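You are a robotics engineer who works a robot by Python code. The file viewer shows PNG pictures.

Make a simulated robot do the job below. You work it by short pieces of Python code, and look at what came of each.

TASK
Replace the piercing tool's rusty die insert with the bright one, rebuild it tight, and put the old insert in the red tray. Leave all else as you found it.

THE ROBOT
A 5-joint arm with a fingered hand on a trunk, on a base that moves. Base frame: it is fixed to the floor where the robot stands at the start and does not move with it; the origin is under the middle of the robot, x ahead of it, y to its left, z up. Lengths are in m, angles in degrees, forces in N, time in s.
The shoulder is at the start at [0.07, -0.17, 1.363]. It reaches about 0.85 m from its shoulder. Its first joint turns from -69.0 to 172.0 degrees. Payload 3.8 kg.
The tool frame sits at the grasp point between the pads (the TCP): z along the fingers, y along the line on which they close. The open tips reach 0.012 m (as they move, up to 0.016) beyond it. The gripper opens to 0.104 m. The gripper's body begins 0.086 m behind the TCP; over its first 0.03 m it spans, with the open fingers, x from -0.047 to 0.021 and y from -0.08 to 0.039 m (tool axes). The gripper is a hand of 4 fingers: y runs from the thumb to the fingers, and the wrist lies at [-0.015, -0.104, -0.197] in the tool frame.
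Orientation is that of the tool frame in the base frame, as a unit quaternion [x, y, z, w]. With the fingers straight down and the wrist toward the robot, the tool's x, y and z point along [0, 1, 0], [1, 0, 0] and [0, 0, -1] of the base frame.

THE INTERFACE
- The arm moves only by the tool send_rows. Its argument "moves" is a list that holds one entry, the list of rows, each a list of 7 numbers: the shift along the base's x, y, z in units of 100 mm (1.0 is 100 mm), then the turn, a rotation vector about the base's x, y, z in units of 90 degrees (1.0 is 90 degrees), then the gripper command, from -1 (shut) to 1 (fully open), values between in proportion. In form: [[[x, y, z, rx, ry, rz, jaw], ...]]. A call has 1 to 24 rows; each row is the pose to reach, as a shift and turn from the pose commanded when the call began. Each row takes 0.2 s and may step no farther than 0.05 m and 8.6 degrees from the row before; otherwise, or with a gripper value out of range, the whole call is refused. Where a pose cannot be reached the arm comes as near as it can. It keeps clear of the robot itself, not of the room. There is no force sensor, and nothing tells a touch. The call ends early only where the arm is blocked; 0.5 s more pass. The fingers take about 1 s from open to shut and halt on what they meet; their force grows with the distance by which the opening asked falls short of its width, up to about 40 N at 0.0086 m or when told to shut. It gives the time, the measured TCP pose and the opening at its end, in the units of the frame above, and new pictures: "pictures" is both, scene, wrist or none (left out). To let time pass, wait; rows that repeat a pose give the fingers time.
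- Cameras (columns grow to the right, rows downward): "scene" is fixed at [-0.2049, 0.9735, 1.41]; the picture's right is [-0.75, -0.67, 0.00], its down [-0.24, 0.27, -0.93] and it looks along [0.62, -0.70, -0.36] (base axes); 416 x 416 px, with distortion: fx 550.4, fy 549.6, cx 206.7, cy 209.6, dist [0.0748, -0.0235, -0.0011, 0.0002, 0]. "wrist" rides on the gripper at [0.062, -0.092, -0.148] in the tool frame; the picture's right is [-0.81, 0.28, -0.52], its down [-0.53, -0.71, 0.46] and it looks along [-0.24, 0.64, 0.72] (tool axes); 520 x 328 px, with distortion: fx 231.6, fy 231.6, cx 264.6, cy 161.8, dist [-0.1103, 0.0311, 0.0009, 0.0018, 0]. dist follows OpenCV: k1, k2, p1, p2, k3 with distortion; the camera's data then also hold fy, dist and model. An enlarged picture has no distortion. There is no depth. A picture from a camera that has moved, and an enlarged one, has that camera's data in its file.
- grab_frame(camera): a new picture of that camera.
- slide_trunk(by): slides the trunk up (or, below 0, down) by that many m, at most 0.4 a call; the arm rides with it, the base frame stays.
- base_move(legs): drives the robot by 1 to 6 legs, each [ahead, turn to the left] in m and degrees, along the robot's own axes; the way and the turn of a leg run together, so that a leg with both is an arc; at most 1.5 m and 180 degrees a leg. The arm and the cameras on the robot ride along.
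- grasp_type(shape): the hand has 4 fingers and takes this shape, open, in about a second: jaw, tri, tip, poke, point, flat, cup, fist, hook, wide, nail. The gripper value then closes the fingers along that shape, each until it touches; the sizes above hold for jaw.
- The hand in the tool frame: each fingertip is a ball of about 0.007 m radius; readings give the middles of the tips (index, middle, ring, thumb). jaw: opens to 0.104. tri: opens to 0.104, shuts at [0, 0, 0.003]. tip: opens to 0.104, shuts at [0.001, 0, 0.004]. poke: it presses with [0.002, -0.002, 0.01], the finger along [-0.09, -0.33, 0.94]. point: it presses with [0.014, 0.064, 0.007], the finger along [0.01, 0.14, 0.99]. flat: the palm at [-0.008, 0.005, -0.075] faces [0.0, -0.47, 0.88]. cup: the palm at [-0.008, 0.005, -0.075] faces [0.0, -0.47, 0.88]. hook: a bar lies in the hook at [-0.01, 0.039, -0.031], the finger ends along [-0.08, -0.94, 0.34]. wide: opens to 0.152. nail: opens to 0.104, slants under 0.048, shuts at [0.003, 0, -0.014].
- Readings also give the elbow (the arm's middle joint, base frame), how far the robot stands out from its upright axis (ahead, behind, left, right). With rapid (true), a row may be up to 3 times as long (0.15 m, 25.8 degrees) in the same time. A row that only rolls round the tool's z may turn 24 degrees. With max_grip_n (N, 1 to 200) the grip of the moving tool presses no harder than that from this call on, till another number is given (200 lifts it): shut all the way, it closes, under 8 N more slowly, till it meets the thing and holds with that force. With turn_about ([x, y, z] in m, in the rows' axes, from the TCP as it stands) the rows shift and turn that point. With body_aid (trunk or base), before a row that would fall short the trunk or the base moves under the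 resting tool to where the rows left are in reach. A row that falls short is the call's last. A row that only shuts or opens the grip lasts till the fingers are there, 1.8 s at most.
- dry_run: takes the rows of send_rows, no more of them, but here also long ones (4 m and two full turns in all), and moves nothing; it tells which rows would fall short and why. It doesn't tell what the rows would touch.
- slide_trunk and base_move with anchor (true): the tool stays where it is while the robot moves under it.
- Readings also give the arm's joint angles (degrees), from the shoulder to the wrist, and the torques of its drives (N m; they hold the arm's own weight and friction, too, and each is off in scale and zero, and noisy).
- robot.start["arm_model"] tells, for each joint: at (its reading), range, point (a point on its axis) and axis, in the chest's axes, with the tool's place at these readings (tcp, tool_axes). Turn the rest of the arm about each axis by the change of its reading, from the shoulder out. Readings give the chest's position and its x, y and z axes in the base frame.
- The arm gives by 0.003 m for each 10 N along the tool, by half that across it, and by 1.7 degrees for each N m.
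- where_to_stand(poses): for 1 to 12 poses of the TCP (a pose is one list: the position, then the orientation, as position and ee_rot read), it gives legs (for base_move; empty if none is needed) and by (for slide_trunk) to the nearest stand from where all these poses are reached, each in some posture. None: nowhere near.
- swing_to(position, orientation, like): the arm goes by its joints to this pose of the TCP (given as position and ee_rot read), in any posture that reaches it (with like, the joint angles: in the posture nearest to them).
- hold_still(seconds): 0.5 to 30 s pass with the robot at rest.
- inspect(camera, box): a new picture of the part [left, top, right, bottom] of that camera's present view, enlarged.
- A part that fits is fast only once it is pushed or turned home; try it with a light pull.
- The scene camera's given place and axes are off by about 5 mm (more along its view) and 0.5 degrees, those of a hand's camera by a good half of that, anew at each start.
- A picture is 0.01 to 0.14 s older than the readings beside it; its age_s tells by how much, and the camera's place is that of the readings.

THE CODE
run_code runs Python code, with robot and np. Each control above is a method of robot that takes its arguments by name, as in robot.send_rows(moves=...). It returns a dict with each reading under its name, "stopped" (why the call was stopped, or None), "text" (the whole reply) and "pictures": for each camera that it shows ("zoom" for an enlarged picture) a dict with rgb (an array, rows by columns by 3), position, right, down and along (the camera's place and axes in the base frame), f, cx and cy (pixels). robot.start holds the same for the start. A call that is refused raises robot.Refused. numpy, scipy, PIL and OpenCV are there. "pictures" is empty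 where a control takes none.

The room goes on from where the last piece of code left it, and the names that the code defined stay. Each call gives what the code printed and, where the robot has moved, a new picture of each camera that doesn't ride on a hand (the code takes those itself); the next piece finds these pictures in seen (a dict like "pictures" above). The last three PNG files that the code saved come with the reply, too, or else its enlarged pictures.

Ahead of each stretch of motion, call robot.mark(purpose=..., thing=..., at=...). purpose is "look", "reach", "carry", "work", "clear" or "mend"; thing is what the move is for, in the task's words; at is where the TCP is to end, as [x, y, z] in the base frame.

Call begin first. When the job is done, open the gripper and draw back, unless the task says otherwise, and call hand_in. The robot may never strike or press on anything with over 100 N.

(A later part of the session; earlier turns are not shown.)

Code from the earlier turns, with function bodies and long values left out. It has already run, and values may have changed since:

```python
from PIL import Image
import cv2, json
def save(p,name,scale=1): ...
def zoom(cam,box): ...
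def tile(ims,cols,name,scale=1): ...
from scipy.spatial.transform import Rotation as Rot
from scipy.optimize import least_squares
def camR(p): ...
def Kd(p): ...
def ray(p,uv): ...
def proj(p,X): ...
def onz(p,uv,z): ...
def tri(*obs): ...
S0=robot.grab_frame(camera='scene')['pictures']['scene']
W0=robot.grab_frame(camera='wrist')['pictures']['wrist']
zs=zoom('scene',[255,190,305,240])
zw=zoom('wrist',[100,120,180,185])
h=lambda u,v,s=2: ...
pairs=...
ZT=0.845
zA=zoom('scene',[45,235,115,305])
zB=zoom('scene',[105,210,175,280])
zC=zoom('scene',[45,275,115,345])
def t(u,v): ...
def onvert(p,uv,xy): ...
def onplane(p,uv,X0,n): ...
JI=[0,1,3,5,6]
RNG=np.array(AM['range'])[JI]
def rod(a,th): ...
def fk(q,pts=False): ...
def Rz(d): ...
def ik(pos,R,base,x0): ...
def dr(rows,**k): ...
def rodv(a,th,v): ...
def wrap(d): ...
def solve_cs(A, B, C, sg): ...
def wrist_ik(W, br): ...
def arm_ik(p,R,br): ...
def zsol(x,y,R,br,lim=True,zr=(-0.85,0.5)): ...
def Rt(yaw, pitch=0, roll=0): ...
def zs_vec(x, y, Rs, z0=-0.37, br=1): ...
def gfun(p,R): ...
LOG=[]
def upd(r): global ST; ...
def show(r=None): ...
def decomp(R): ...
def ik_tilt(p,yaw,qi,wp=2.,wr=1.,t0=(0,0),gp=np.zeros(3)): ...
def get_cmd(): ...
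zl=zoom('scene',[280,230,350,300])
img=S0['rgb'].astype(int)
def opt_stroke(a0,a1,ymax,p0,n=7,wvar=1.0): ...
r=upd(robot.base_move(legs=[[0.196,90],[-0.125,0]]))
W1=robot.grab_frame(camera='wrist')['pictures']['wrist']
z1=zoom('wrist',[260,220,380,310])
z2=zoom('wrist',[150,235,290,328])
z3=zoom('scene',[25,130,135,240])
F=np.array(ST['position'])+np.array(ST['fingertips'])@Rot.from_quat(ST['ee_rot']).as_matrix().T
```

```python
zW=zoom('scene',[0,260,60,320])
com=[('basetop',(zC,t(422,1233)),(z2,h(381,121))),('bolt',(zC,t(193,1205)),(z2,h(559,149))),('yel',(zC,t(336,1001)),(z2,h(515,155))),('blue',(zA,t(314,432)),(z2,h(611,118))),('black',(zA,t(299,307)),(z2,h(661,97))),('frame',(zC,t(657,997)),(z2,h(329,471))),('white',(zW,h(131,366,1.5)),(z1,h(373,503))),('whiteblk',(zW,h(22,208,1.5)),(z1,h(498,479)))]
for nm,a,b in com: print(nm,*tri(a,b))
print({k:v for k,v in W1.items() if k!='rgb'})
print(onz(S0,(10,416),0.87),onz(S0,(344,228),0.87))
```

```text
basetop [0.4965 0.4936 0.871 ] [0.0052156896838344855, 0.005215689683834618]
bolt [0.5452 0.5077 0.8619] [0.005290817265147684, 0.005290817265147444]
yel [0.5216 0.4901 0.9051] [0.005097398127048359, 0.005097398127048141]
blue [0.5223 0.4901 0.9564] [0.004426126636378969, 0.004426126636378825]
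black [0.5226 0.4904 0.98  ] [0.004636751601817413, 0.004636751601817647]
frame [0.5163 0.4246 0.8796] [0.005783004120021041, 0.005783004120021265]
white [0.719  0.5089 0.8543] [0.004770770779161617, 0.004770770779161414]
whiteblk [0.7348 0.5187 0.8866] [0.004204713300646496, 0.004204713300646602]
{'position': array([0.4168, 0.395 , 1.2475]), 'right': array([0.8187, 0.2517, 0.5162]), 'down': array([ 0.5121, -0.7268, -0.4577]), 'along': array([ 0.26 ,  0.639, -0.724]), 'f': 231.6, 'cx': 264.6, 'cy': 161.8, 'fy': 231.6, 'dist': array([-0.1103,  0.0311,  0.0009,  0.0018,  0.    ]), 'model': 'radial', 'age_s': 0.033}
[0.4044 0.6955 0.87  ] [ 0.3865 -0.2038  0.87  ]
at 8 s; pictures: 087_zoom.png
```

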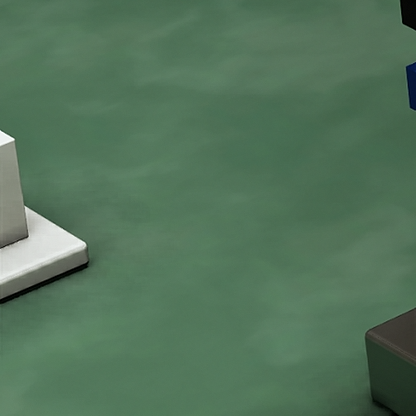

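```python
def meas():
    return np.array(ST['position']),Rot.from_quat(ST['ee_rot']).as_matrix()
def chest():
    h_=np.degrees(np.arctan2(ST['chest axes'][0][1],ST['chest axes'][0][0]))
    return np.array(ST['chest position']),h_
def qnow(): return np.array(ST['joint angles'])[JI]
def to_c(p,R=None):
    C,hd=chest();Rb=Rz(hd)
    return (Rb.T@(np.array(p)-C)) if R is None else (Rb.T@(np.array(p)-C),Rb.T@R)
def to_w(p,R):
    C,hd=chest();Rb=Rz(hd);return Rb@p+C,Rb@R
def upright(xw,yw,yaw,pitch=0,roll=0,lim=True):
    C,hd=chest();pc=to_c([xw,yw,0]);o=zsol(pc[0],pc[1],Rt(yaw-hd,pitch,roll),1,zr=(-0.56,-0.05),lim=lim)
    if not o: return None
    z,q=o[0];return np.array([xw,yw,z+C[2]]),Rt(yaw,pitch,roll),q
GRIP=1.0
def mkrows(poses,grips,cmd):
    p0,R0=cmd;rows=[]
    for (p,R),g in zip(poses,grips):
        rv=Rot.from_matrix(R@R0.T).as_rotvec()/(np.pi/2)
        rows.append([float(v) for v in np.r_[(p-p0)*10,rv,g]])
    return rows
def ease(n): 
    s=np.arange(1,n+1)/n
    return s if n<4 else 0.5*s+0.5*(3*s*s-2*s**3)
def qpath(q1,q2,step=0.03,astep=6.0):
    (pa,Ra),(pb,Rb)=fk(q1),fk(q2)
    S=[fk(q1+(q2-q1)*s) for s in np.linspace(0,1,21)]
    L=sum(np.linalg.norm(S[i+1][0]-S[i][0]) for i in range(20));A=sum(np.degrees(Rot.from_matrix(S[i+1][1]@S[i][1].T).magnitude()) for i in range(20))
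    n=int(max(1,np.ceil(L/step),np.ceil(A/astep)))
    return [to_w(*fk(q1+(q2-q1)*s)) for s in ease(n)]
def send(poses,grip=None,check=True,cmd=None,**k):
    global GRIP
    g=GRIP if grip is None else grip
    grips=g if hasattr(g,'__len__') else [g]*len(poses)
    rows=mkrows(poses,grips,cmd or get_cmd())
    if check:
        d=robot.dry_run(moves=[rows])
        if 'every row is in reach' not in d['text']:
            print('DRY',d['text']);return None
    r=upd(robot.send_rows(moves=[rows],**k));GRIP=grips[-1]
    if r['stopped'] or 'out of reach' in r['text']: print('!!',r['text'])
    return r
def st():
    p,R=meas();print('t',ST['time'],'p',p,'ypr',np.round(decomp(R),2),'open',ST['opening'],'q',qnow(),'chest',ST['chest position'],round(chest()[1],2),ST['stopped'] or '')
def trunk(by):
    r=upd(robot.slide_trunk(by=float(by)))
    if r['stopped']: print('!!',r['text'])
    return r
def wpic(): 
    p=robot.grab_frame(camera='wrist')['pictures']['wrist'];p['tool']=meas();return p
def wzoom(box):
    p=zoom('wrist',[int(round(b)) for b in box]);p['tool']=meas();return p
W1['tool']=z1['tool']=z2['tool']=meas()
HAND1=(z3,F.copy())
r0=robot.start;W0['tool']=zw['tool']=(np.array(r0['position']),Rot.from_quat(r0['ee_rot']).as_matrix())
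c=get_cmd();print('cmd',c[0],decomp(c[1]));st();print('fk',to_w(*fk(qnow()))[0])
p,R,q=upright(0.547,0.471,180);print(p,q)
path=qpath(qnow(),q);print(len(path),[np.round(a[0],3) for a in path[::3]])
robot.mark(purpose='reach',thing='left brass nut',at=[0.547,0.471,1.05])
r=send(path,grip=np.linspace(1,0.3,len(path)).tolist());st()
```

```text
cmd [0.4817 0.4841 1.1002] (np.float64(88.2845848941071), np.float64(0.12975435440111566), np.float64(-0.05597217435473929))
t 7.8 p [0.4819 0.4852 1.0989] ypr [88.51 -0.11  0.23] open 0.1037 q [-52.8 132.5 113.3 -23.2 132.5] chest [0.1272, 0.0012, 1.4337] 88.42 
fk [0.4824 0.4859 1.1006]
[0.547  0.471  1.2619] [-45.5417 133.5021  68.5416  77.5191  57.5587]
16 [array([0.484, 0.488, 1.101]), array([0.493, 0.493, 1.111]), array([0.507, 0.495, 1.137]), array([0.523, 0.492, 1.178]), array([0.538, 0.482, 1.225]), array([0.547, 0.471, 1.262])]
t 11.5 p [0.5461 0.47   1.2623] ypr [-179.92    0.08   -0.08] open 0.0681 q [-45.7 133.5  68.6  77.3  57.5] chest [0.1271, 0.0, 1.4355] 88.42
at 11 s; pictures: scene
```

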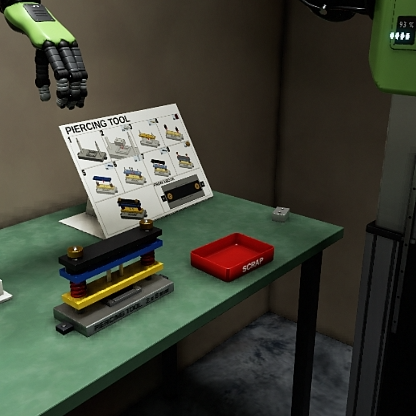

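```python
W2=wpic();save(W2,'a.png',2)
uv=proj(W2,[0.547,0.44,0.93]);print(uv)
z4=wzoom([uv[0]-80,uv[1]-50,uv[0]+80,uv[1]+50]);save(z4,'b.png',2)
r=upd(robot.grasp_type(shape='tri'));GRIP=1.0;print(r['fingertips'])
trunk(-0.21);st()
W3=wpic();save(W3,'c.png',2)
```

```text
[159.8747 252.4031]
[[0.0093, 0.0559, 0.0034], [-0.0088, 0.0601, 0.0039], [-0.0248, -0.0067, -0.0509], [0.0, -0.0586, 0.002]]
t 15.5 p [0.5477 0.4705 1.0532] ypr [-179.92    0.16    0.  ] open 0.0969 q [-45.7 133.6  68.3  77.6  57.5] chest [0.1261, 0.001, 1.2242] 88.42
at 15 s; pictures: scene, a.png, b.png, c.png
```

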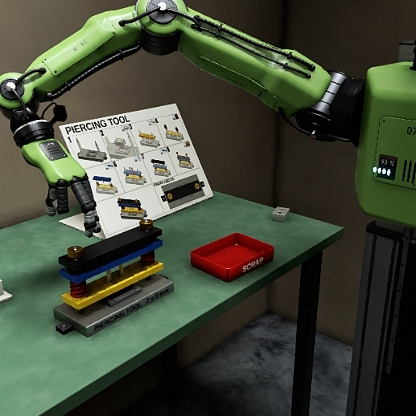

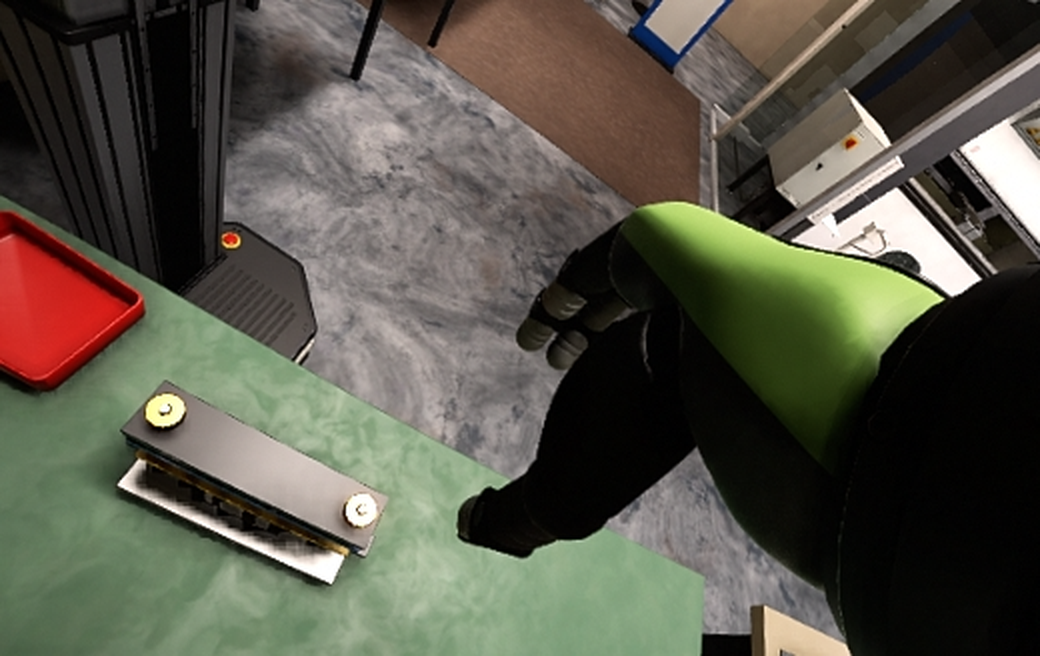

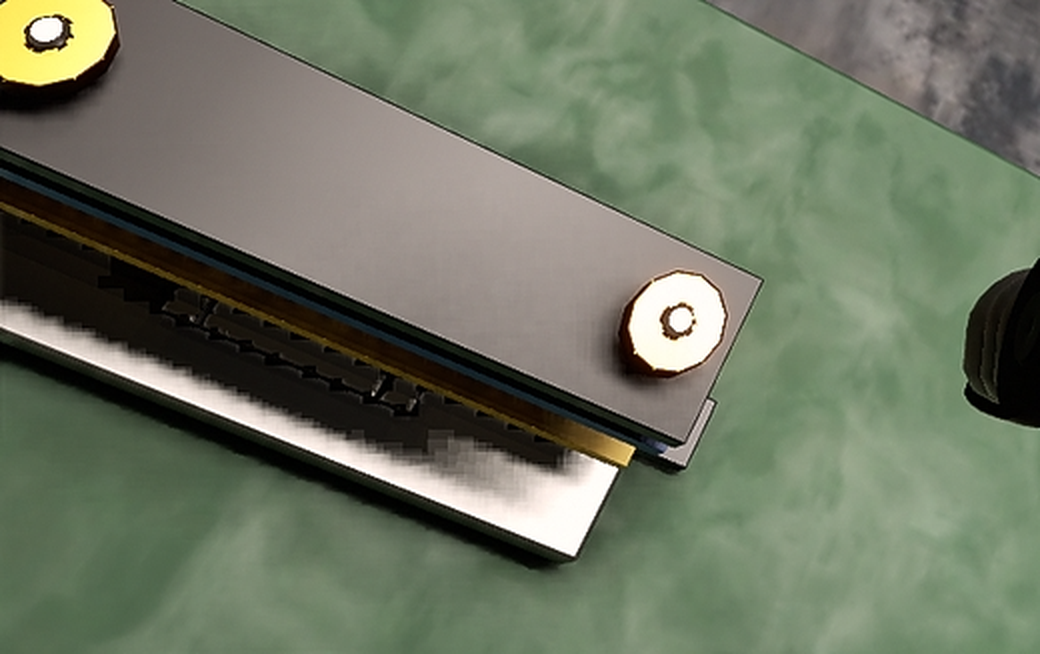

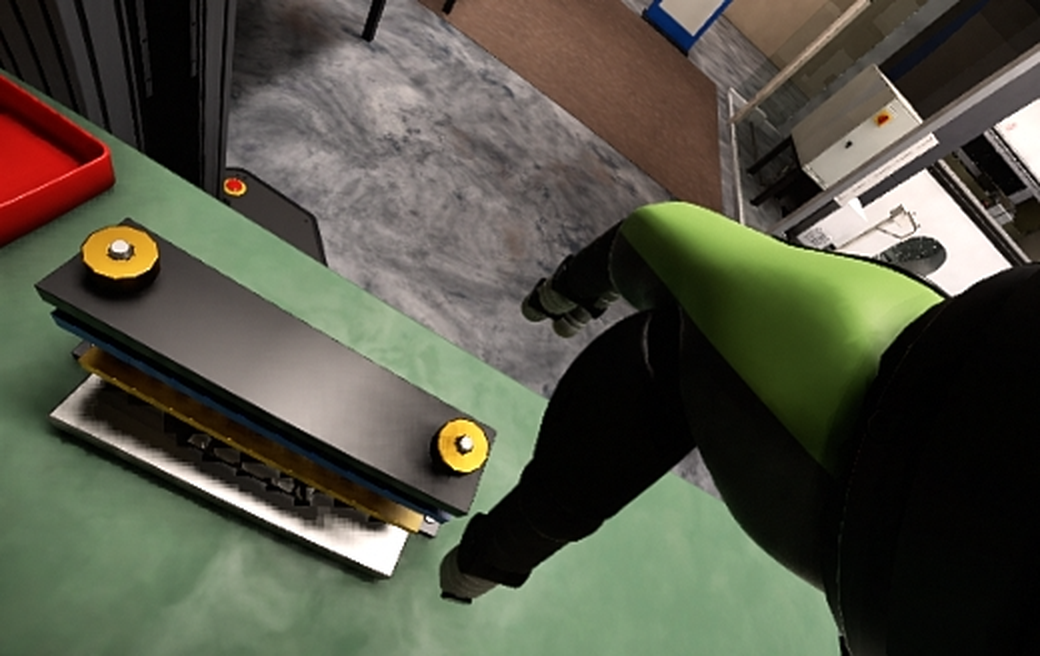

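```python
z5=wzoom([175,185,290,295]);save(z5,'a.png',2)
z6=wzoom([5,95,120,225]);save(z6,'b.png',2)
z7=zoom('scene',[35,190,115,270]);save(z7,'c.png',2)
p,R=meas();F2=p+np.array(ST['fingertips'])@R.T;print(proj(z7,F2)*2, z5['rgb'].shape,z6['rgb'].shape)
print(proj(W3,F2)*2)
```

```text
[[669.1398 407.8667]
 [592.0239 444.9376]
 [223.3567  25.0642]
 [204.6893 234.0291]] (327, 520, 3) (327, 520, 3)
[[542.8871 303.8299]
 [573.1788 319.3016]
 [677.4773 411.4859]
 [475.7571 563.2012]]
at 18 s; pictures: a.png, b.png, c.png
```

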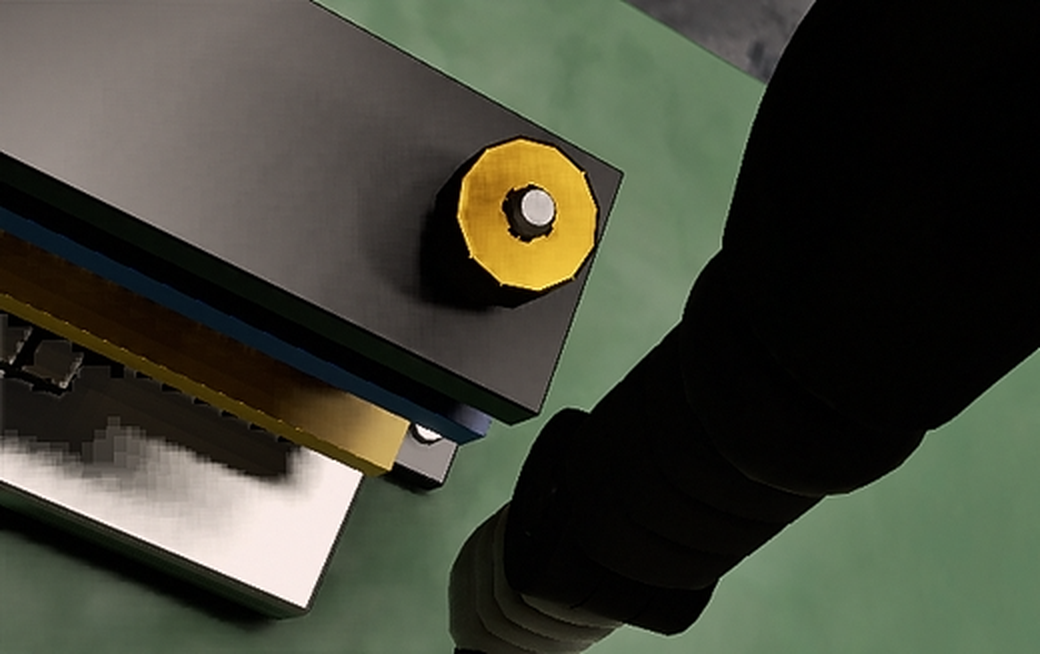

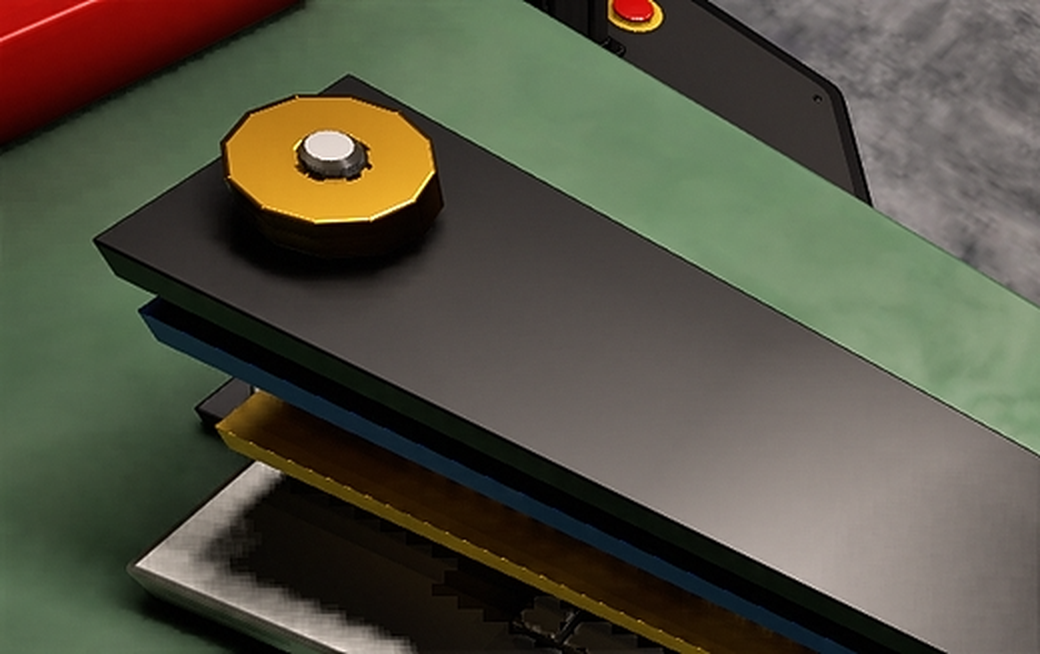

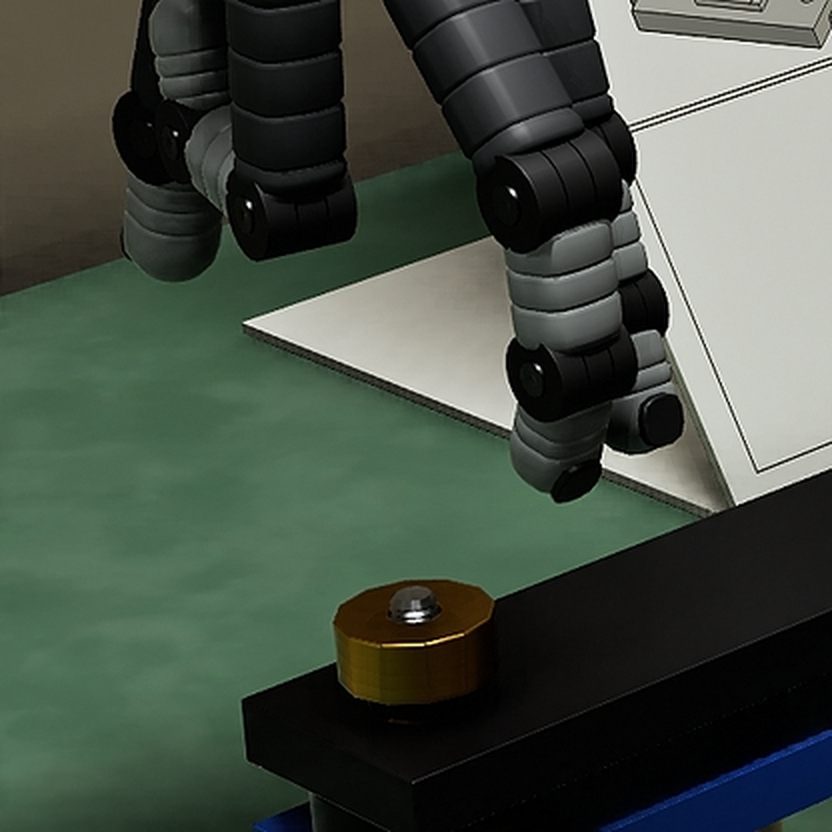

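```python
CAL=np.zeros(12)
def fix(p,cal=None):
    cal=CAL if cal is None else cal
    q=dict(p);R=camR(p)
    if 'tool' in p:
        Rt_=p['tool'][1];q['position']=np.array(p['position'])+Rt_@cal[6:9];R=R@Rot.from_rotvec(cal[9:12]).as_matrix()
    else:
        q['position']=np.array(p['position'])+cal[0:3];R=R@Rot.from_rotvec(cal[3:6]).as_matrix()
    q['right'],q['down'],q['along']=R.T;return q
OBS=[]  # (name,pic,uv,sigma)
def ob(name,p,uv,sig=None): OBS.append((name,p,np.array(uv,float),sig))
for nm,a,b in com: ob(nm,*a);ob(nm,*b)
for k,(a,b) in enumerate(pairs): ob('ins%d'%k,zs,h(*a));ob('ins%d'%k,zw,h(*b))
ob('studL',zA,t(299,125));ob('studL',z4,h(681,320));ob('studL',z5,h(538,206))
ob('studR',zB,t(1120,101));ob('studR',z4,h(47,30));ob('studR',z6,h(328,145))
ob('black',z4,h(763,280));ob('black',z5,h(623,174))
ob('blackBL',zA,t(135,227));ob('blackBL',z4,h(685,443));ob('blackBL',z5,h(539,412))
ob('blackFR',zB,t(1280,197));ob('blackFR',z6,h(349,74))
ob('baseBL',zC,t(88,1042));ob('baseBL',z4,h(576,558));ob('baseBL',z5,h(307,609))
ob('yelBL',zC,t(171,910));ob('yelBL',z4,h(627,466));ob('yelBL',z5,h(391,470))
ob('blackBR',z6,h(94,240));ob('blackBR',W2,h(120,431))
ob('baseBR',z6,h(131,568));ob('baseBR',W2,h(117,485))
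KNOWN=[(z7,F2[1],h(556,455)),(z7,F2[0],h(640,412)),(z7,F2[3],h(173,238)),(z3,HAND1[1][0],h(240,668)),(z3,HAND1[1][3],h(682,513))]
def nrmuv(p,uv):
    K,d=Kd(p);return cv2.undistortPointsIter(np.array([[uv]],float),K,d,None,None,(3,100,1e-9))[0,0]
def BA(verbose=True):
    global CAL,PT
    names=sorted({o[0] for o in OBS if sum(a[0]==o[0] for a in OBS)>1})
    O=[(names.index(o[0]),o[1],nrmuv(o[1],o[2])) for o in OBS if o[0] in names]
    X0=[tri(*[(fix(o[1]),o[2]) for o in OBS if o[0]==n])[0] for n in names]
    # per-pose jitter for the wrist (reading noise)
    keys=sorted({tuple(np.round(o[1]['position'],4)) for o in O if 'tool' in o[1]})
    KN=[(p,X,nrmuv(p,uv)) for p,X,uv in KNOWN]
    Rs={id(o[1]):camR(o[1]) for o in O+[(0,k[0]) for k in KN]}
    def f(v):
        cal=v[:12];X=v[12:12+3*len(names)].reshape(-1,3);J=v[12+3*len(names):].reshape(-1,6);out=[]
        dRs=Rot.from_rotvec(cal[3:6]).as_matrix();dRw=Rot.from_rotvec(cal[9:12]).as_matrix();JR=Rot.from_rotvec(J[:,3:]).as_matrix()
        for i,p,n in O:
            if 'tool' in p:
                k=keys.index(tuple(np.round(p['position'],4)));c=p['position']+p['tool'][1]@cal[6:9]+J[k,:3];R=JR[k]@Rs[id(p)]@dRw;s=0.0008 if p['f']>300 else 0.003
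            else: c=p['position']+cal[:3];R=Rs[id(p)]@dRs;s=0.0003
            x=(X[i]-c)@R;out+=list((x[:2]/x[2]-n)/s)
        for p,Xk,n in KN:
            x=(Xk-p['position']-cal[:3])@Rs[id(p)]@dRs;out+=list((x[:2]/x[2]-n)/0.0012)
        return np.r_[out,cal[:3]/0.006,cal[3:6]/0.008,cal[6:9]/0.003,cal[9:12]/0.005,(J/[0.0005,0.0005,0.0005,0.0015,0.0015,0.0015]).ravel()]
    s=least_squares(f,np.r_[CAL,np.ravel(X0),np.zeros(6*len(keys))],x_scale=0.001,loss='soft_l1',f_scale=2)
    CAL=s.x[:12];PT=dict(zip(names,s.x[12:12+3*len(names)].reshape(-1,3)))
    cov=np.linalg.inv(s.jac.T@s.jac);sd=np.sqrt(np.diag(cov))
    print('cost',s.cost,'cal',CAL,'sd',sd[:12])
    if verbose:
        for k,n in enumerate(names): print(n,PT[n],sd[12+3*k:15+3*k],np.round([np.hypot(*s.fun[2*j:2*j+2]) for j,o in enumerate(O) if o[0]==k],1))
        print('known',s.fun[2*len(O):2*len(O)+2*len(KN)].round(1))
BA()
```

```text
cost 11.780869079406472 cal [-0.0019  0.0016  0.0014  0.0003  0.0054 -0.0021 -0.0045  0.002   0.0008
  0.0048  0.0008  0.002 ] sd [0.0034 0.0023 0.0034 0.0034 0.0023 0.0029 0.001  0.0011 0.0011 0.0031
 0.003  0.0024]
baseBL [0.5933 0.495  0.8718] [0.0008 0.0007 0.0014] [0.1 0.3 0.2]
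baseBR [0.5963 0.2754 0.864 ] [0.0014 0.0032 0.0079] [0.1 0.6]
basetop [0.4962 0.4932 0.8723] [0.0008 0.0006 0.0012] [0.3 0.3]
black [0.522  0.4895 0.982 ] [0.0006 0.0005 0.0009] [0.3 0.1 0.7 0.5]
blackBL [0.5688 0.4901 0.982 ] [0.0006 0.0005 0.0009] [0.  0.2 0.1]
blackBR [0.5718 0.2801 0.979 ] [0.0013 0.0022 0.0036] [0.1 1. ]
blackFR [0.525  0.2804 0.9813] [0.0006 0.001  0.001 ] [0.2 0.1]
blue [0.5218 0.4894 0.9584] [0.0007 0.0005 0.0009] [1.4 1.1]
bolt [0.5443 0.5072 0.8639] [0.0009 0.0006 0.0014] [0.4 0.4]
frame [0.5157 0.4244 0.8807] [0.0008 0.0007 0.0013] [1.1 0.8]
ins0 [ 0.5427 -0.1905  0.8689] [0.0013 0.0009 0.0023] [0.4 0.2]
ins1 [ 0.5755 -0.1781  0.8694] [0.0014 0.001  0.0023] [0.3 0.2]
ins2 [ 0.5616 -0.2409  0.8689] [0.0015 0.0009 0.0026] [0.3 0.2]
ins3 [ 0.5948 -0.2285  0.8689] [0.0015 0.001  0.0025] [0.2 0.1]
ins4 [ 0.5635 -0.1952  0.8692] [0.0014 0.001  0.0024] [0.2 0.1]
ins5 [ 0.574  -0.2237  0.8692] [0.0015 0.001  0.0025] [0.3 0.2]
ins6 [ 0.5424 -0.1906  0.8476] [0.0013 0.001  0.0024] [0.2 0.1]
ins7 [ 0.5623 -0.2414  0.8465] [0.0015 0.001  0.0026] [0.9 0.5]
studL [0.5457 0.4701 1.0019] [0.0006 0.0005 0.0008] [0.6 0.4 0.6]
studR [0.5484 0.3002 1.0014] [0.0007 0.0008 0.0009] [0.1 0.4 0.2]
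white [0.7142 0.5085 0.8587] [0.0018 0.0008 0.0019] [0.3 0.3]
whiteblk [0.7294 0.5181 0.8911] [0.0018 0.0008 0.0018] [0.3 0.3]
yel [0.521  0.4896 0.9068] [0.0007 0.0006 0.0011] [0.1 0.1]
yelBL [0.569  0.4905 0.9068] [0.0007 0.0006 0.0012] [0.8 0.1 0.6]
known [ 0.8 -1.2 -0.2 -0.3  0.2 -0.4 -1.   0.8  0.   1.2]
at 18 s; pictures: none, as the robot has not moved
```

```python
print([ (l['opening'],l['fingertips']) for l in LOG if abs(l['opening']-0.068)<0.002][:1])
print(onvert(fix(z7),h(414,613),PT['studL']))
e=onz(fix(z7),h(333,622),0.9985),onz(fix(z7),h(497,606),0.9985);print(np.linalg.norm(e[0]-e[1]))
fr=onz(fix(z7),h(405,648),0.9985);print(fr,onvert(fix(z7),h(406,704),fr))
def stroke(pc,A,gp=np.zeros(3),verbose=True):
    mid=len(A)//2;o=zsol(pc[0],pc[1],Rt(A[mid]),1,zr=(-0.56,-0.05),lim=False);Q=[None]*len(A);D=[None]*len(A)
    for rng in (range(mid,len(A)),range(mid,-1,-1)):
        q=o[0][1]
        for k in rng:
            q,d,e=ik_tilt(pc,A[k],q,gp=gp);Q[k]=q;D[k]=(wrap(d[0]-A[k])+A[k],d[1],d[2],e)
    if verbose: print(np.round(pc,4),' '.join('%.0f:(%.1f,%.1f)%s'%(d[0],d[1],d[2],'!' if d[3]>5e-4 else '') for d in D),'q1min',np.min(np.array(Q)[:,0]).round())
    return np.array(Q),np.array(D)
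pc=to_c(PT['studL']);print(pc)
for z in (-0.17,-0.19,-0.21,-0.23,-0.25):
    stroke(np.array([pc[0],pc[1],z]),np.arange(50,151,10.))
```

```text
[(0.0681, [[0.0059, 0.0409, 0.0038], [-0.0108, 0.0411, 0.005], [-0.0271, 0.0428, -0.0002], [-0.0004, -0.0412, 0.0032]])]
[0.5457 0.4701 0.9987]
0.026993470966408577
[0.5359 0.4791 0.9985] [0.5363 0.4796 0.9882]
[ 0.4805 -0.4066 -0.2223]
[ 0.4805 -0.4066 -0.17  ] 50:(-2.0,14.8) 60:(-1.9,10.1) 70:(-1.5,5.9) 80:(-0.9,2.6) 90:(-0.2,0.4) 100:(0.2,-0.2) 110:(-0.2,0.1) 120:(-2.0,-0.7) 130:(-4.1,-4.4) 140:(-5.5,-10.3) 150:(-5.7,-17.3) q1min -64.0
[ 0.4805 -0.4066 -0.19  ] 50:(-1.8,13.4) 60:(-1.7,8.7) 70:(-1.2,4.7) 80:(-0.5,1.5) 90:(0.3,-0.5) 100:(0.9,-0.9) 110:(0.5,-0.2) 120:(-1.3,-0.5) 130:(-3.6,-3.9) 140:(-5.1,-9.6) 150:(-4.0,-18.7) q1min -64.0
[ 0.4805 -0.4066 -0.21  ] 50:(-1.7,11.7) 60:(-1.4,7.0) 70:(-0.8,3.1) 80:(0.0,-0.0) 90:(1.0,-1.8) 100:(1.7,-1.7) 110:(1.4,-0.4) 120:(-0.5,-0.2) 130:(-2.9,-3.2) 140:(-3.7,-10.5) 150:(-1.9,-20.1) q1min -64.0
[ 0.4805 -0.4066 -0.23  ] 50:(-1.4,9.5) 60:(-1.0,4.9) 70:(-0.3,1.1) 80:(0.7,-1.8) 90:(2.0,-3.2) 100:(2.9,-2.6) 110:(2.5,-0.6) 120:(0.6,0.2) 130:(-1.7,-3.5) 140:(-1.7,-12.2) 150:(0.4,-21.6) q1min -64.0
[ 0.4805 -0.4066 -0.25  ] 50:(-1.1,6.9) 60:(-0.5,2.4) 70:(0.4,-1.3) 80:(1.7,-4.0) 90:(3.2,-4.8) 100:(4.3,-3.5) 110:(3.9,-0.7) 120:(1.8,0.8) 130:(0.3,-5.6) 140:(0.5,-13.9) 150:(3.1,-23.0) q1min -64.0
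at 18 s; pictures: none, as the robot has not moved
```

```python
NL=np.array([0.5457,0.4701]);NR=np.array([0.5484,0.3002])
ZC=-0.205
pc=to_c([*NL,0]);pc[2]=ZC
A=np.arange(70,130.1,5.);Q,D=stroke(pc,A)
path=qpath(qnow(),Q[0]);print([np.round(a[0],4) for a in path])
robot.mark(purpose='reach',thing='left brass nut',at=[*NL,0.997])
r=send(path,grip=np.linspace(0.6,-0.1,len(path)).tolist());st();print(ST['fingertips'])
zt_=np.mean([f[2] for f in np.array(ST['fingertips'])[[0,1,3]]])
trunk(0.9945+zt_-ST['position'][2]);st()
def sz(X,half=25):
    uv=proj(fix(S0),X);return zoom('scene',[int(round(v)) for v in (uv[0]-half,uv[1]-half,uv[0]+half,uv[1]+half)])
def wz(X,half=50):
    w=wpic();uv=proj(fix(w),X);hw=half*520/328
    u=np.clip(uv[0],hw,520-hw);v=np.clip(uv[1],half,328-half)
    return wzoom([u-hw,v-half,u+hw,v+half])
def marks(p,pts,scale=2,col=(0,255,255)):
    im=cv2.resize(np.ascontiguousarray(p['rgb']),None,fx=scale,fy=scale,interpolation=cv2.INTER_CUBIC)
    if pts is not None and len(pts):
        for uv in np.atleast_2d(proj(fix(p),pts)):
            u,v=(uv+0.5)*scale-0.5
            if abs(u)<1e4 and abs(v)<1e4: cv2.drawMarker(im,(int(round(u)),int(round(v))),col,cv2.MARKER_CROSS,9,1)
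    return im
def tips():
    p,R=meas();return p+np.array(ST['fingertips'])@R.T
def both(X,pts=None,hs=30,hw=55,name='a.png'):
    global ZS,ZW
    ZS=sz(X,hs);ZW=wz(X,hw)
    a=marks(ZS,pts);b=marks(ZW,pts)
    Image.fromarray(a).save('s_'+name);Image.fromarray(b).save('w_'+name)
both([*NL,0.998],np.r_[tips(),[PT['studL']]])
```

```text
[ 0.4805 -0.4065 -0.205 ] 70:(-0.9,3.5) 75:(-0.6,1.8) 80:(-0.1,0.4) 85:(0.3,-0.7) 90:(0.8,-1.4) 95:(1.2,-1.7) 100:(1.5,-1.5) 105:(1.5,-1.0) 110:(1.1,-0.3) 115:(0.4,0.0) 120:(-0.7,-0.3) 125:(-1.9,-1.4) 130:(-3.1,-3.4) q1min -62.0
[array([0.5472, 0.4709, 1.0452]), array([0.5473, 0.4704, 1.0351]), array([0.5466, 0.4701, 1.0255]), array([0.5457, 0.4701, 1.0192])]
t 19.7 p [0.5454 0.4708 1.0202] ypr [158.37  -0.98   3.07] open 0.0508 q [-43.2 127.6  76.3  62.2  74.3] chest [0.1261, 0.0012, 1.2242] 88.42 
[[0.0088, 0.0318, 0.0038], [-0.0086, 0.0319, 0.0031], [-0.0249, -0.0069, -0.0547], [-0.0001, -0.0327, 0.0032]]
t 20.6 p [0.5457 0.4698 0.9976] ypr [158.53  -0.98   3.07] open 0.046 q [-43.2 127.5  76.2  62.3  74.2] chest [0.1268, 0.0002, 1.202] 88.42
at 21 s; pictures: scene, s_a.png, w_a.png
```

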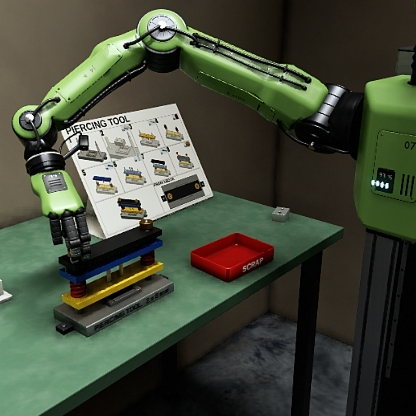

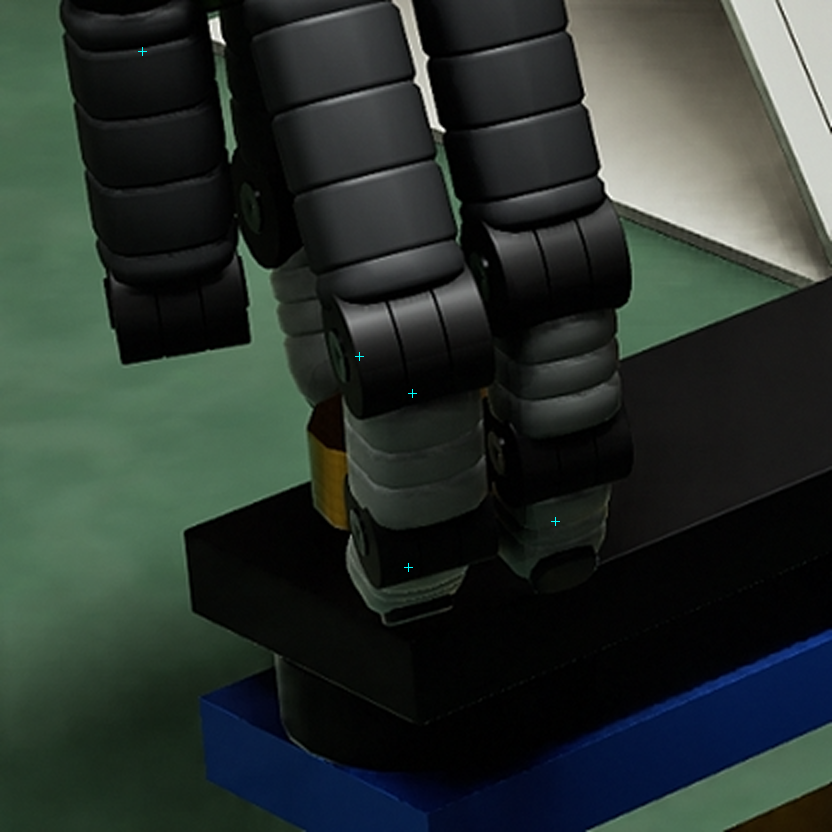

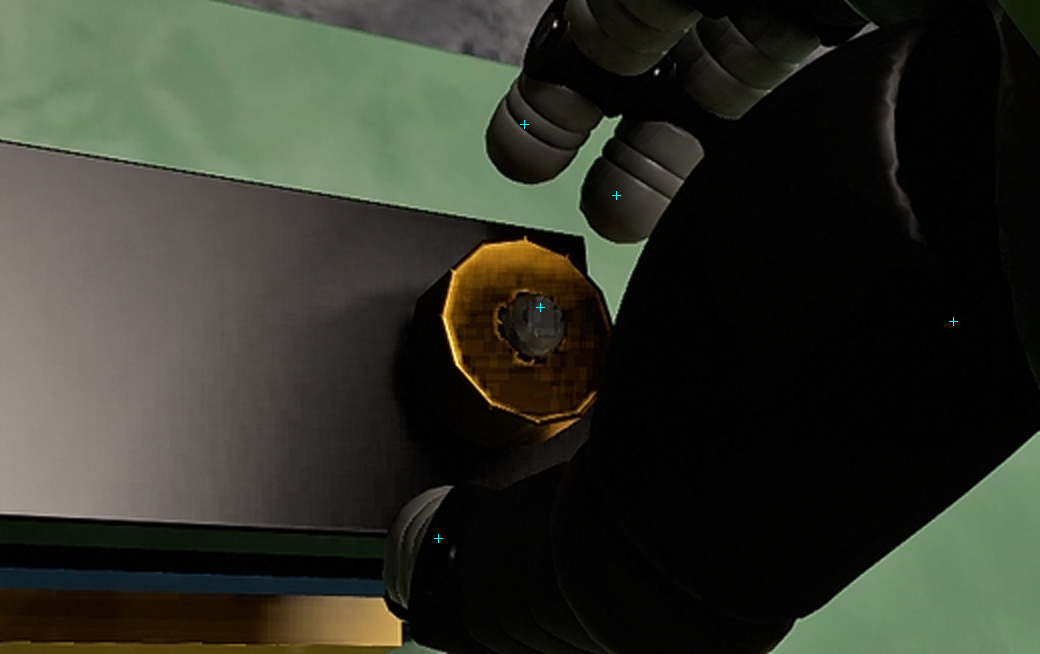

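```python
robot.mark(purpose='work',thing='unscrew left brass nut',at=[*NL,0.997])
def grip(g,**k):
    global GRIP
    r=upd(robot.send_rows(moves=[[[0,0,0,0,0,0,float(g)]]],**k));GRIP=g
    if r['stopped']: print('!!',r['text'])
    return r
grip(-1,max_grip_n=40);st();print(ST['fingertips'],ST['joint torques'])
a=wz([*NL,0.998],40);Image.fromarray(marks(a,tips())).save('a.png')
cmd=get_cmd();print(cmd[0],decomp(cmd[1]))
C_,hd_=chest()
def stroke_poses(Q,pw,hd):
    return [(np.array(pw),Rz(hd)@fk(q)[1]) for q in Q]
SP=stroke_poses(Q,cmd[0],hd_)
send(SP[1:4],cmd=cmd);st();print(ST['fingertips'],ST['joint torques'])
b=wz([*NL,0.998],40);Image.fromarray(marks(b,tips())).save('b.png')
```

```text
t 22.6 p [0.5473 0.4699 0.9969] ypr [158.53  -1.14   3.1 ] open 0.0139 q [-43.3 127.5  76.1  62.4  74.1] chest [0.1282, -0.0003, 1.2024] 88.4 
[[0.0108, 0.0138, 0.0043], [-0.0101, 0.0124, 0.0035], [-0.0245, -0.0069, -0.0615], [0.0004, -0.0151, 0.0023]] [17.32, 11.01, -0.61, -4.16, 0.04, 0.01, 0.13]
[0.5446 0.4707 0.998 ] (np.float64(159.32257955928415), np.float64(-1.7575040962493307), np.float64(3.310189145328631))
t 23.6 p [0.5469 0.4734 0.9965] ypr [172.21   0.68  -0.78] open 0.012 q [-45.8 130.9  73.6  67.2  61.7] chest [0.1285, -0.0006, 1.2016] 88.45 
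[[0.0108, 0.0147, 0.0032], [-0.0091, 0.0109, 0.0029], [-0.0245, -0.0046, -0.0645], [0.0064, -0.0163, 0.0021]] [15.74, 9.49, -0.1, -2.99, -0.02, 1.77, 0.05]
at 24 s; pictures: scene, a.png, b.png
```

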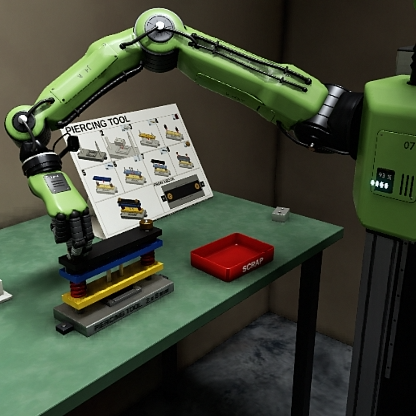

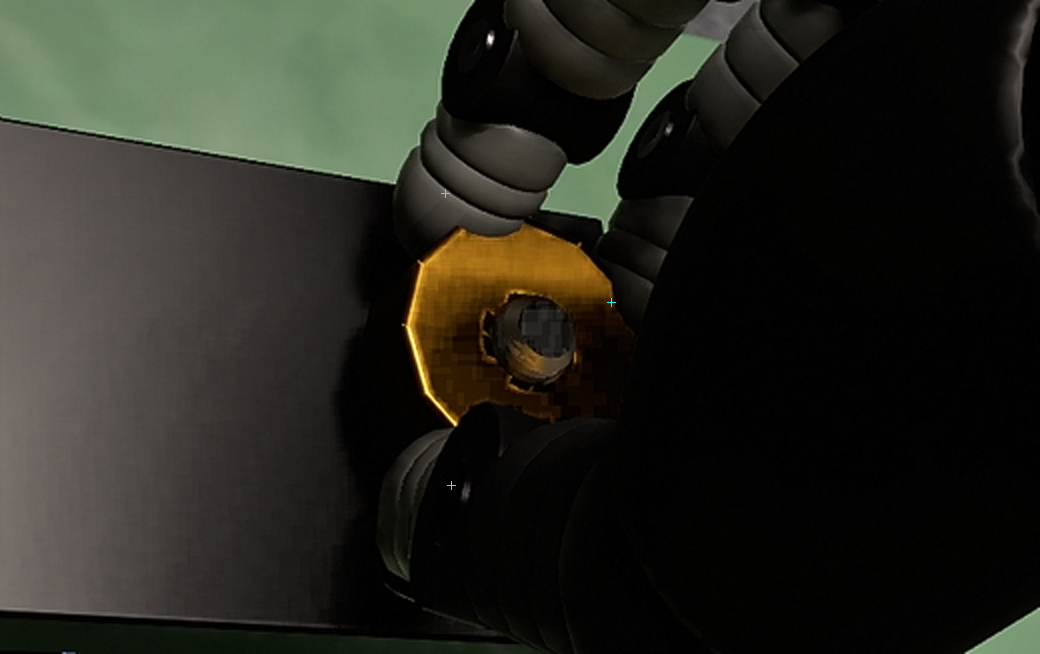

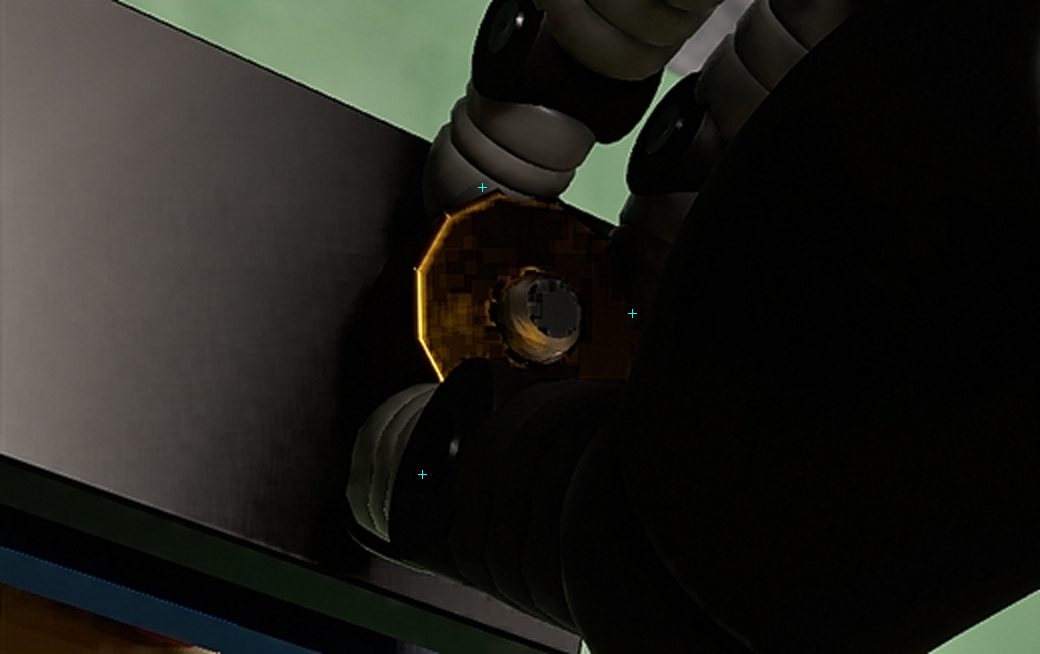

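```python
r=robot.grab_frame(camera='scene');print(r.keys(),r['text'])
both([*NL,0.998],np.r_[tips(),[PT['studL']]],hs=22,hw=40)
c=get_cmd();print(c[0],decomp(c[1]),decomp(SP[3][1]))
```

```text
dict_keys(['stopped', 'text', 'taken', 'pictures']) taken
[0.5447 0.4707 0.9975] (np.float64(172.48062604334086), np.float64(0.7374430198789843), np.float64(-0.850929817458041)) (np.float64(173.40099070987247), np.float64(0.327945048291592), np.float64(-0.710853362149021))
at 24 s; pictures: scene, s_a.png, w_a.png
```

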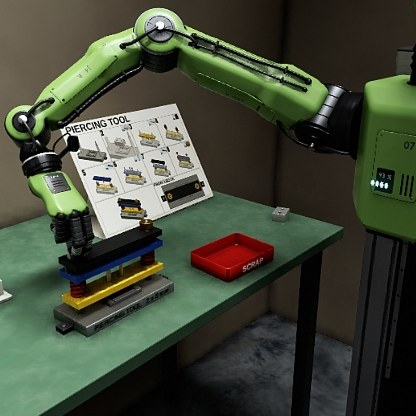

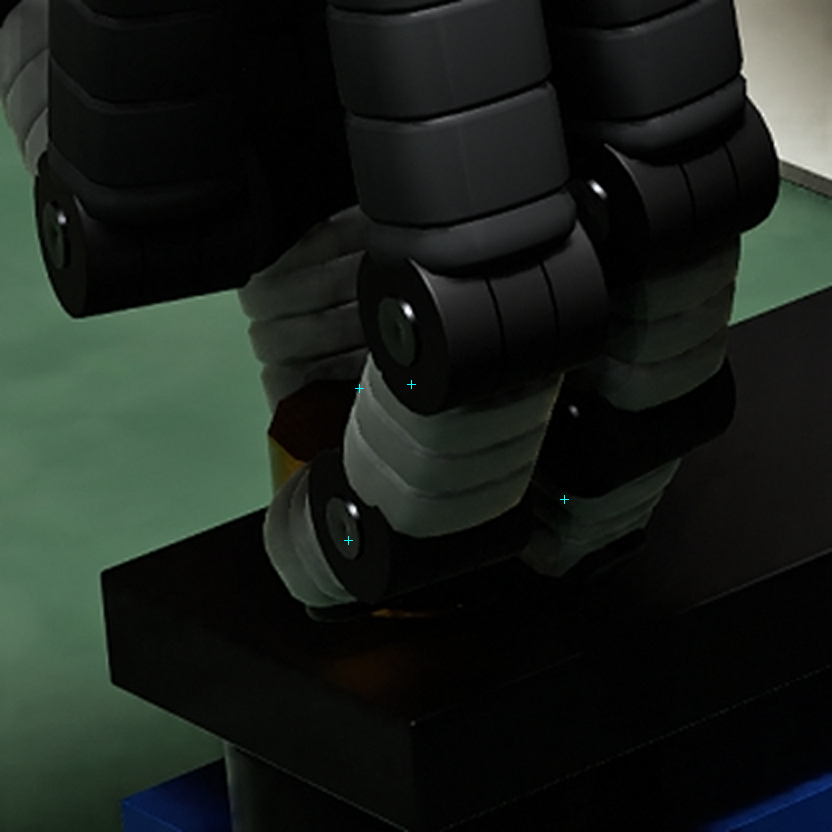

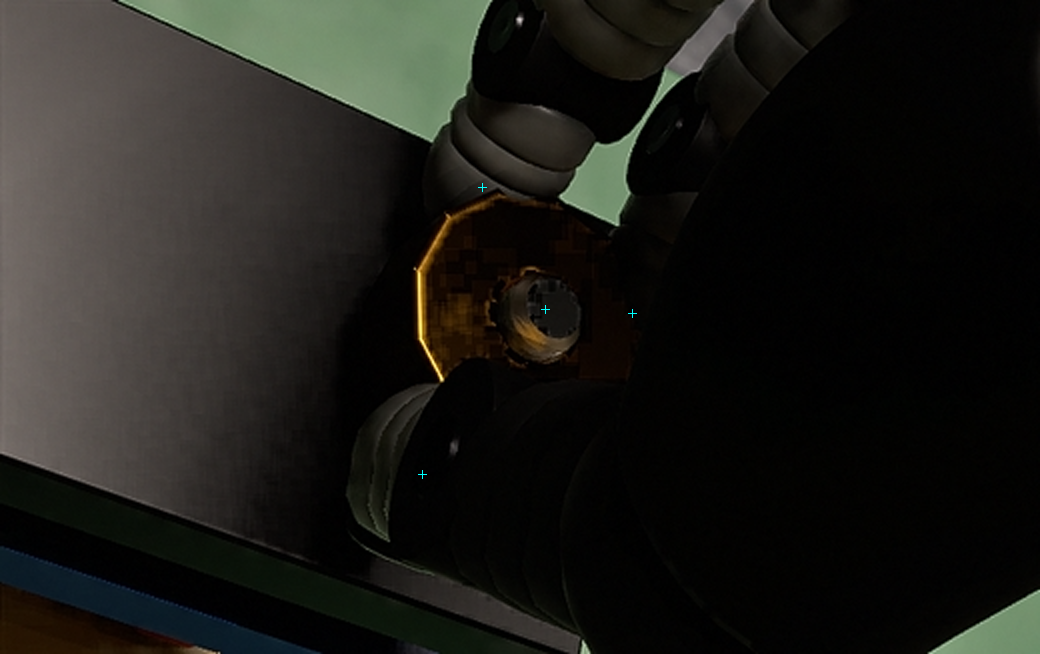

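```python
CMD=(cmd[0].copy(),Rz(-0.9)@SP[3][1])
send(SP[4:7],cmd=CMD);CMD=SP[6];st();print(ST['fingertips'],ST['joint torques'])
both([*NL,0.998],np.r_[tips(),[PT['studL']]],hs=22,hw=40)
```

```text
t 24.8 p [0.5465 0.4734 0.9967] ypr [-172.24    1.9    -1.66] open 0.012 q [-50.2 135.3  68.6  75.7  48.5] chest [0.1285, 0.0019, 1.202] 88.43 
[[0.0078, 0.0165, 0.0032], [-0.0104, 0.0099, 0.0032], [-0.0245, -0.0046, -0.0645], [0.0087, -0.0151, 0.0026]] [16.77, 6.97, -0.43, -4.42, -0.01, 2.49, 0.08]
at 25 s; pictures: scene, s_a.png, w_a.png
```

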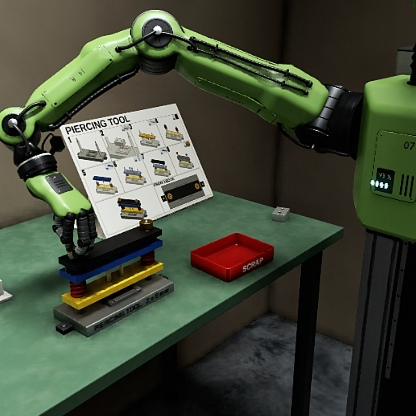

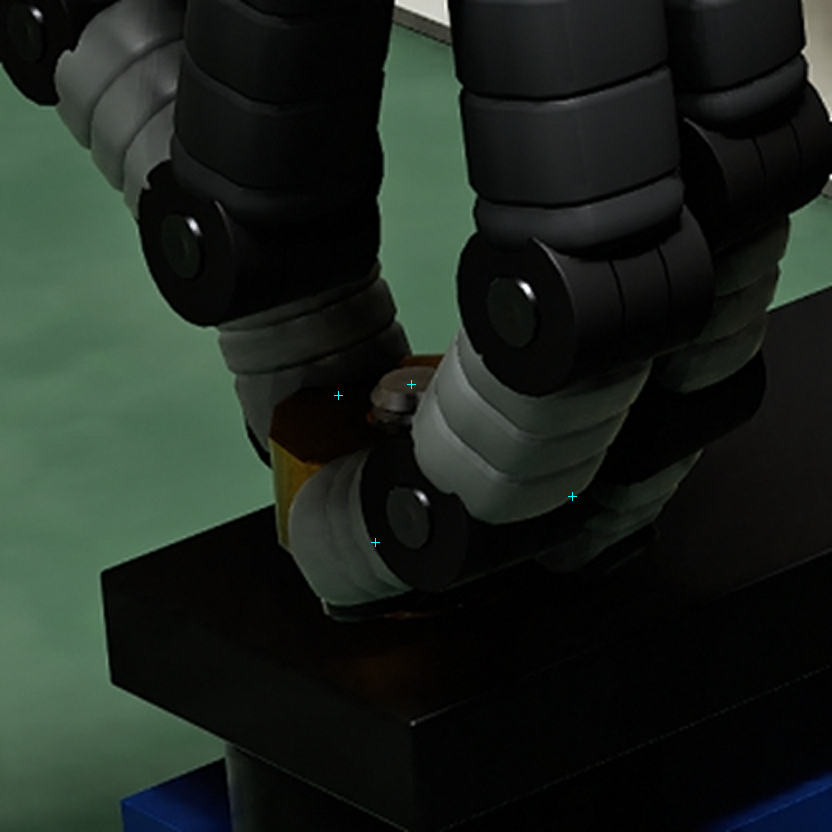

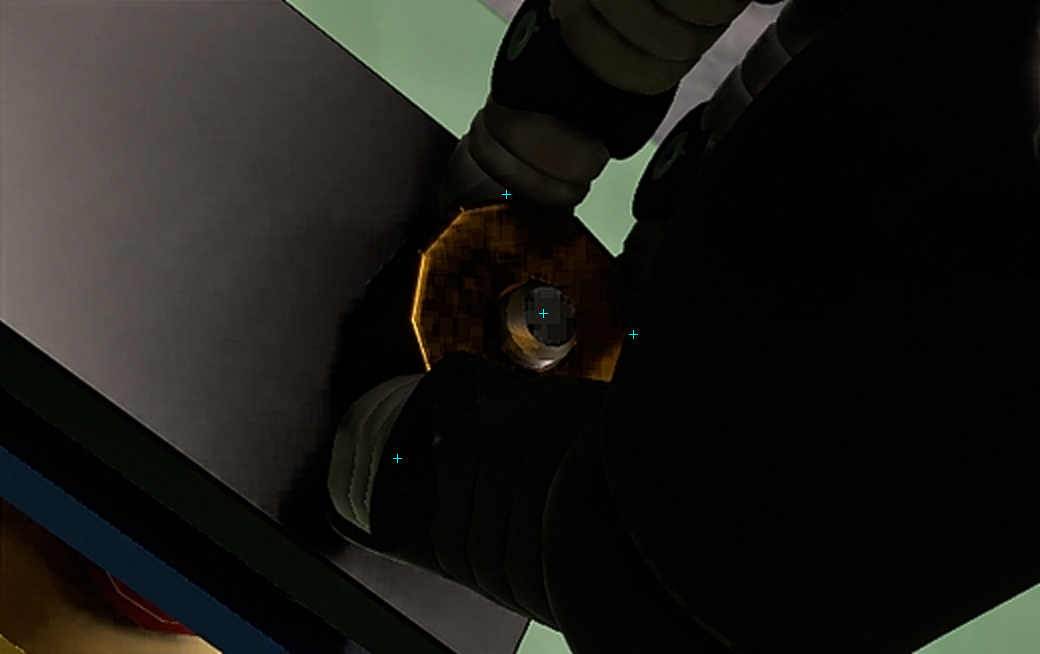

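```python
def topview(p,c,z,half=0.02,n=400):
    g=np.linspace(-half,half,n);U,V=np.meshgrid(g,g)
    X=np.c_[(c[0]-V).ravel(),(c[1]-U).ravel(),np.full(n*n,z)]  # up=+x, left=+y
    uv=proj(fix(p),X).astype(np.float32).reshape(n,n,2)
    return cv2.remap(np.ascontiguousarray(p['rgb']),uv[...,0],uv[...,1],cv2.INTER_CUBIC)
def gam(im,g=0.55): return (255*(im/255.)**g).astype(np.uint8)
TV=[gam(topview(p,NL,0.9987)) for p in (z5,a,b,ZW)]
send(SP[7:10],cmd=CMD);CMD=SP[9];st();print(ST['fingertips'],ST['joint torques'])
TV.append(gam(topview(wz([*NL,0.998],40),NL,0.9987)))
send(SP[10:],cmd=CMD);CMD=SP[-1];st();print(ST['fingertips'],ST['joint torques'])
both([*NL,0.998],np.r_[tips(),[PT['studL']]],hs=22,hw=40)
TV.append(gam(topview(ZW,NL,0.9987)));tile(TV,3,'c.png')
```

```text
t 25.8 p [0.548  0.4638 0.9958] ypr [-157.      0.03   -0.16] open 0.0112 q [-56.7 139.8  61.   87.   36. ] chest [0.1289, -0.0037, 1.202] 88.3 
[[0.0074, 0.0077, 0.0008], [-0.0085, 0.0156, 0.0043], [-0.0245, -0.0046, -0.0645], [-0.0192, -0.0125, -0.0018]] [24.1, 11.48, -0.32, -8.24, -0.01, -1.72, -0.54]
t 26.9 p [0.5481 0.4688 0.9963] ypr [-141.76   -2.93   -3.42] open 0.0097 q [-62.  142.7  53.5  96.5  21. ] chest [0.1276, -0.0011, 1.2011] 88.45 
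[[0.0127, 0.0076, 0.0021], [-0.007, 0.0166, 0.0043], [-0.0245, -0.0046, -0.0645], [-0.0122, -0.0117, -0.0001]] [22.12, 8.78, -0.23, -6.1, 0.01, 0.38, -0.31]
at 27 s; pictures: scene, s_a.png, w_a.png, c.png
```

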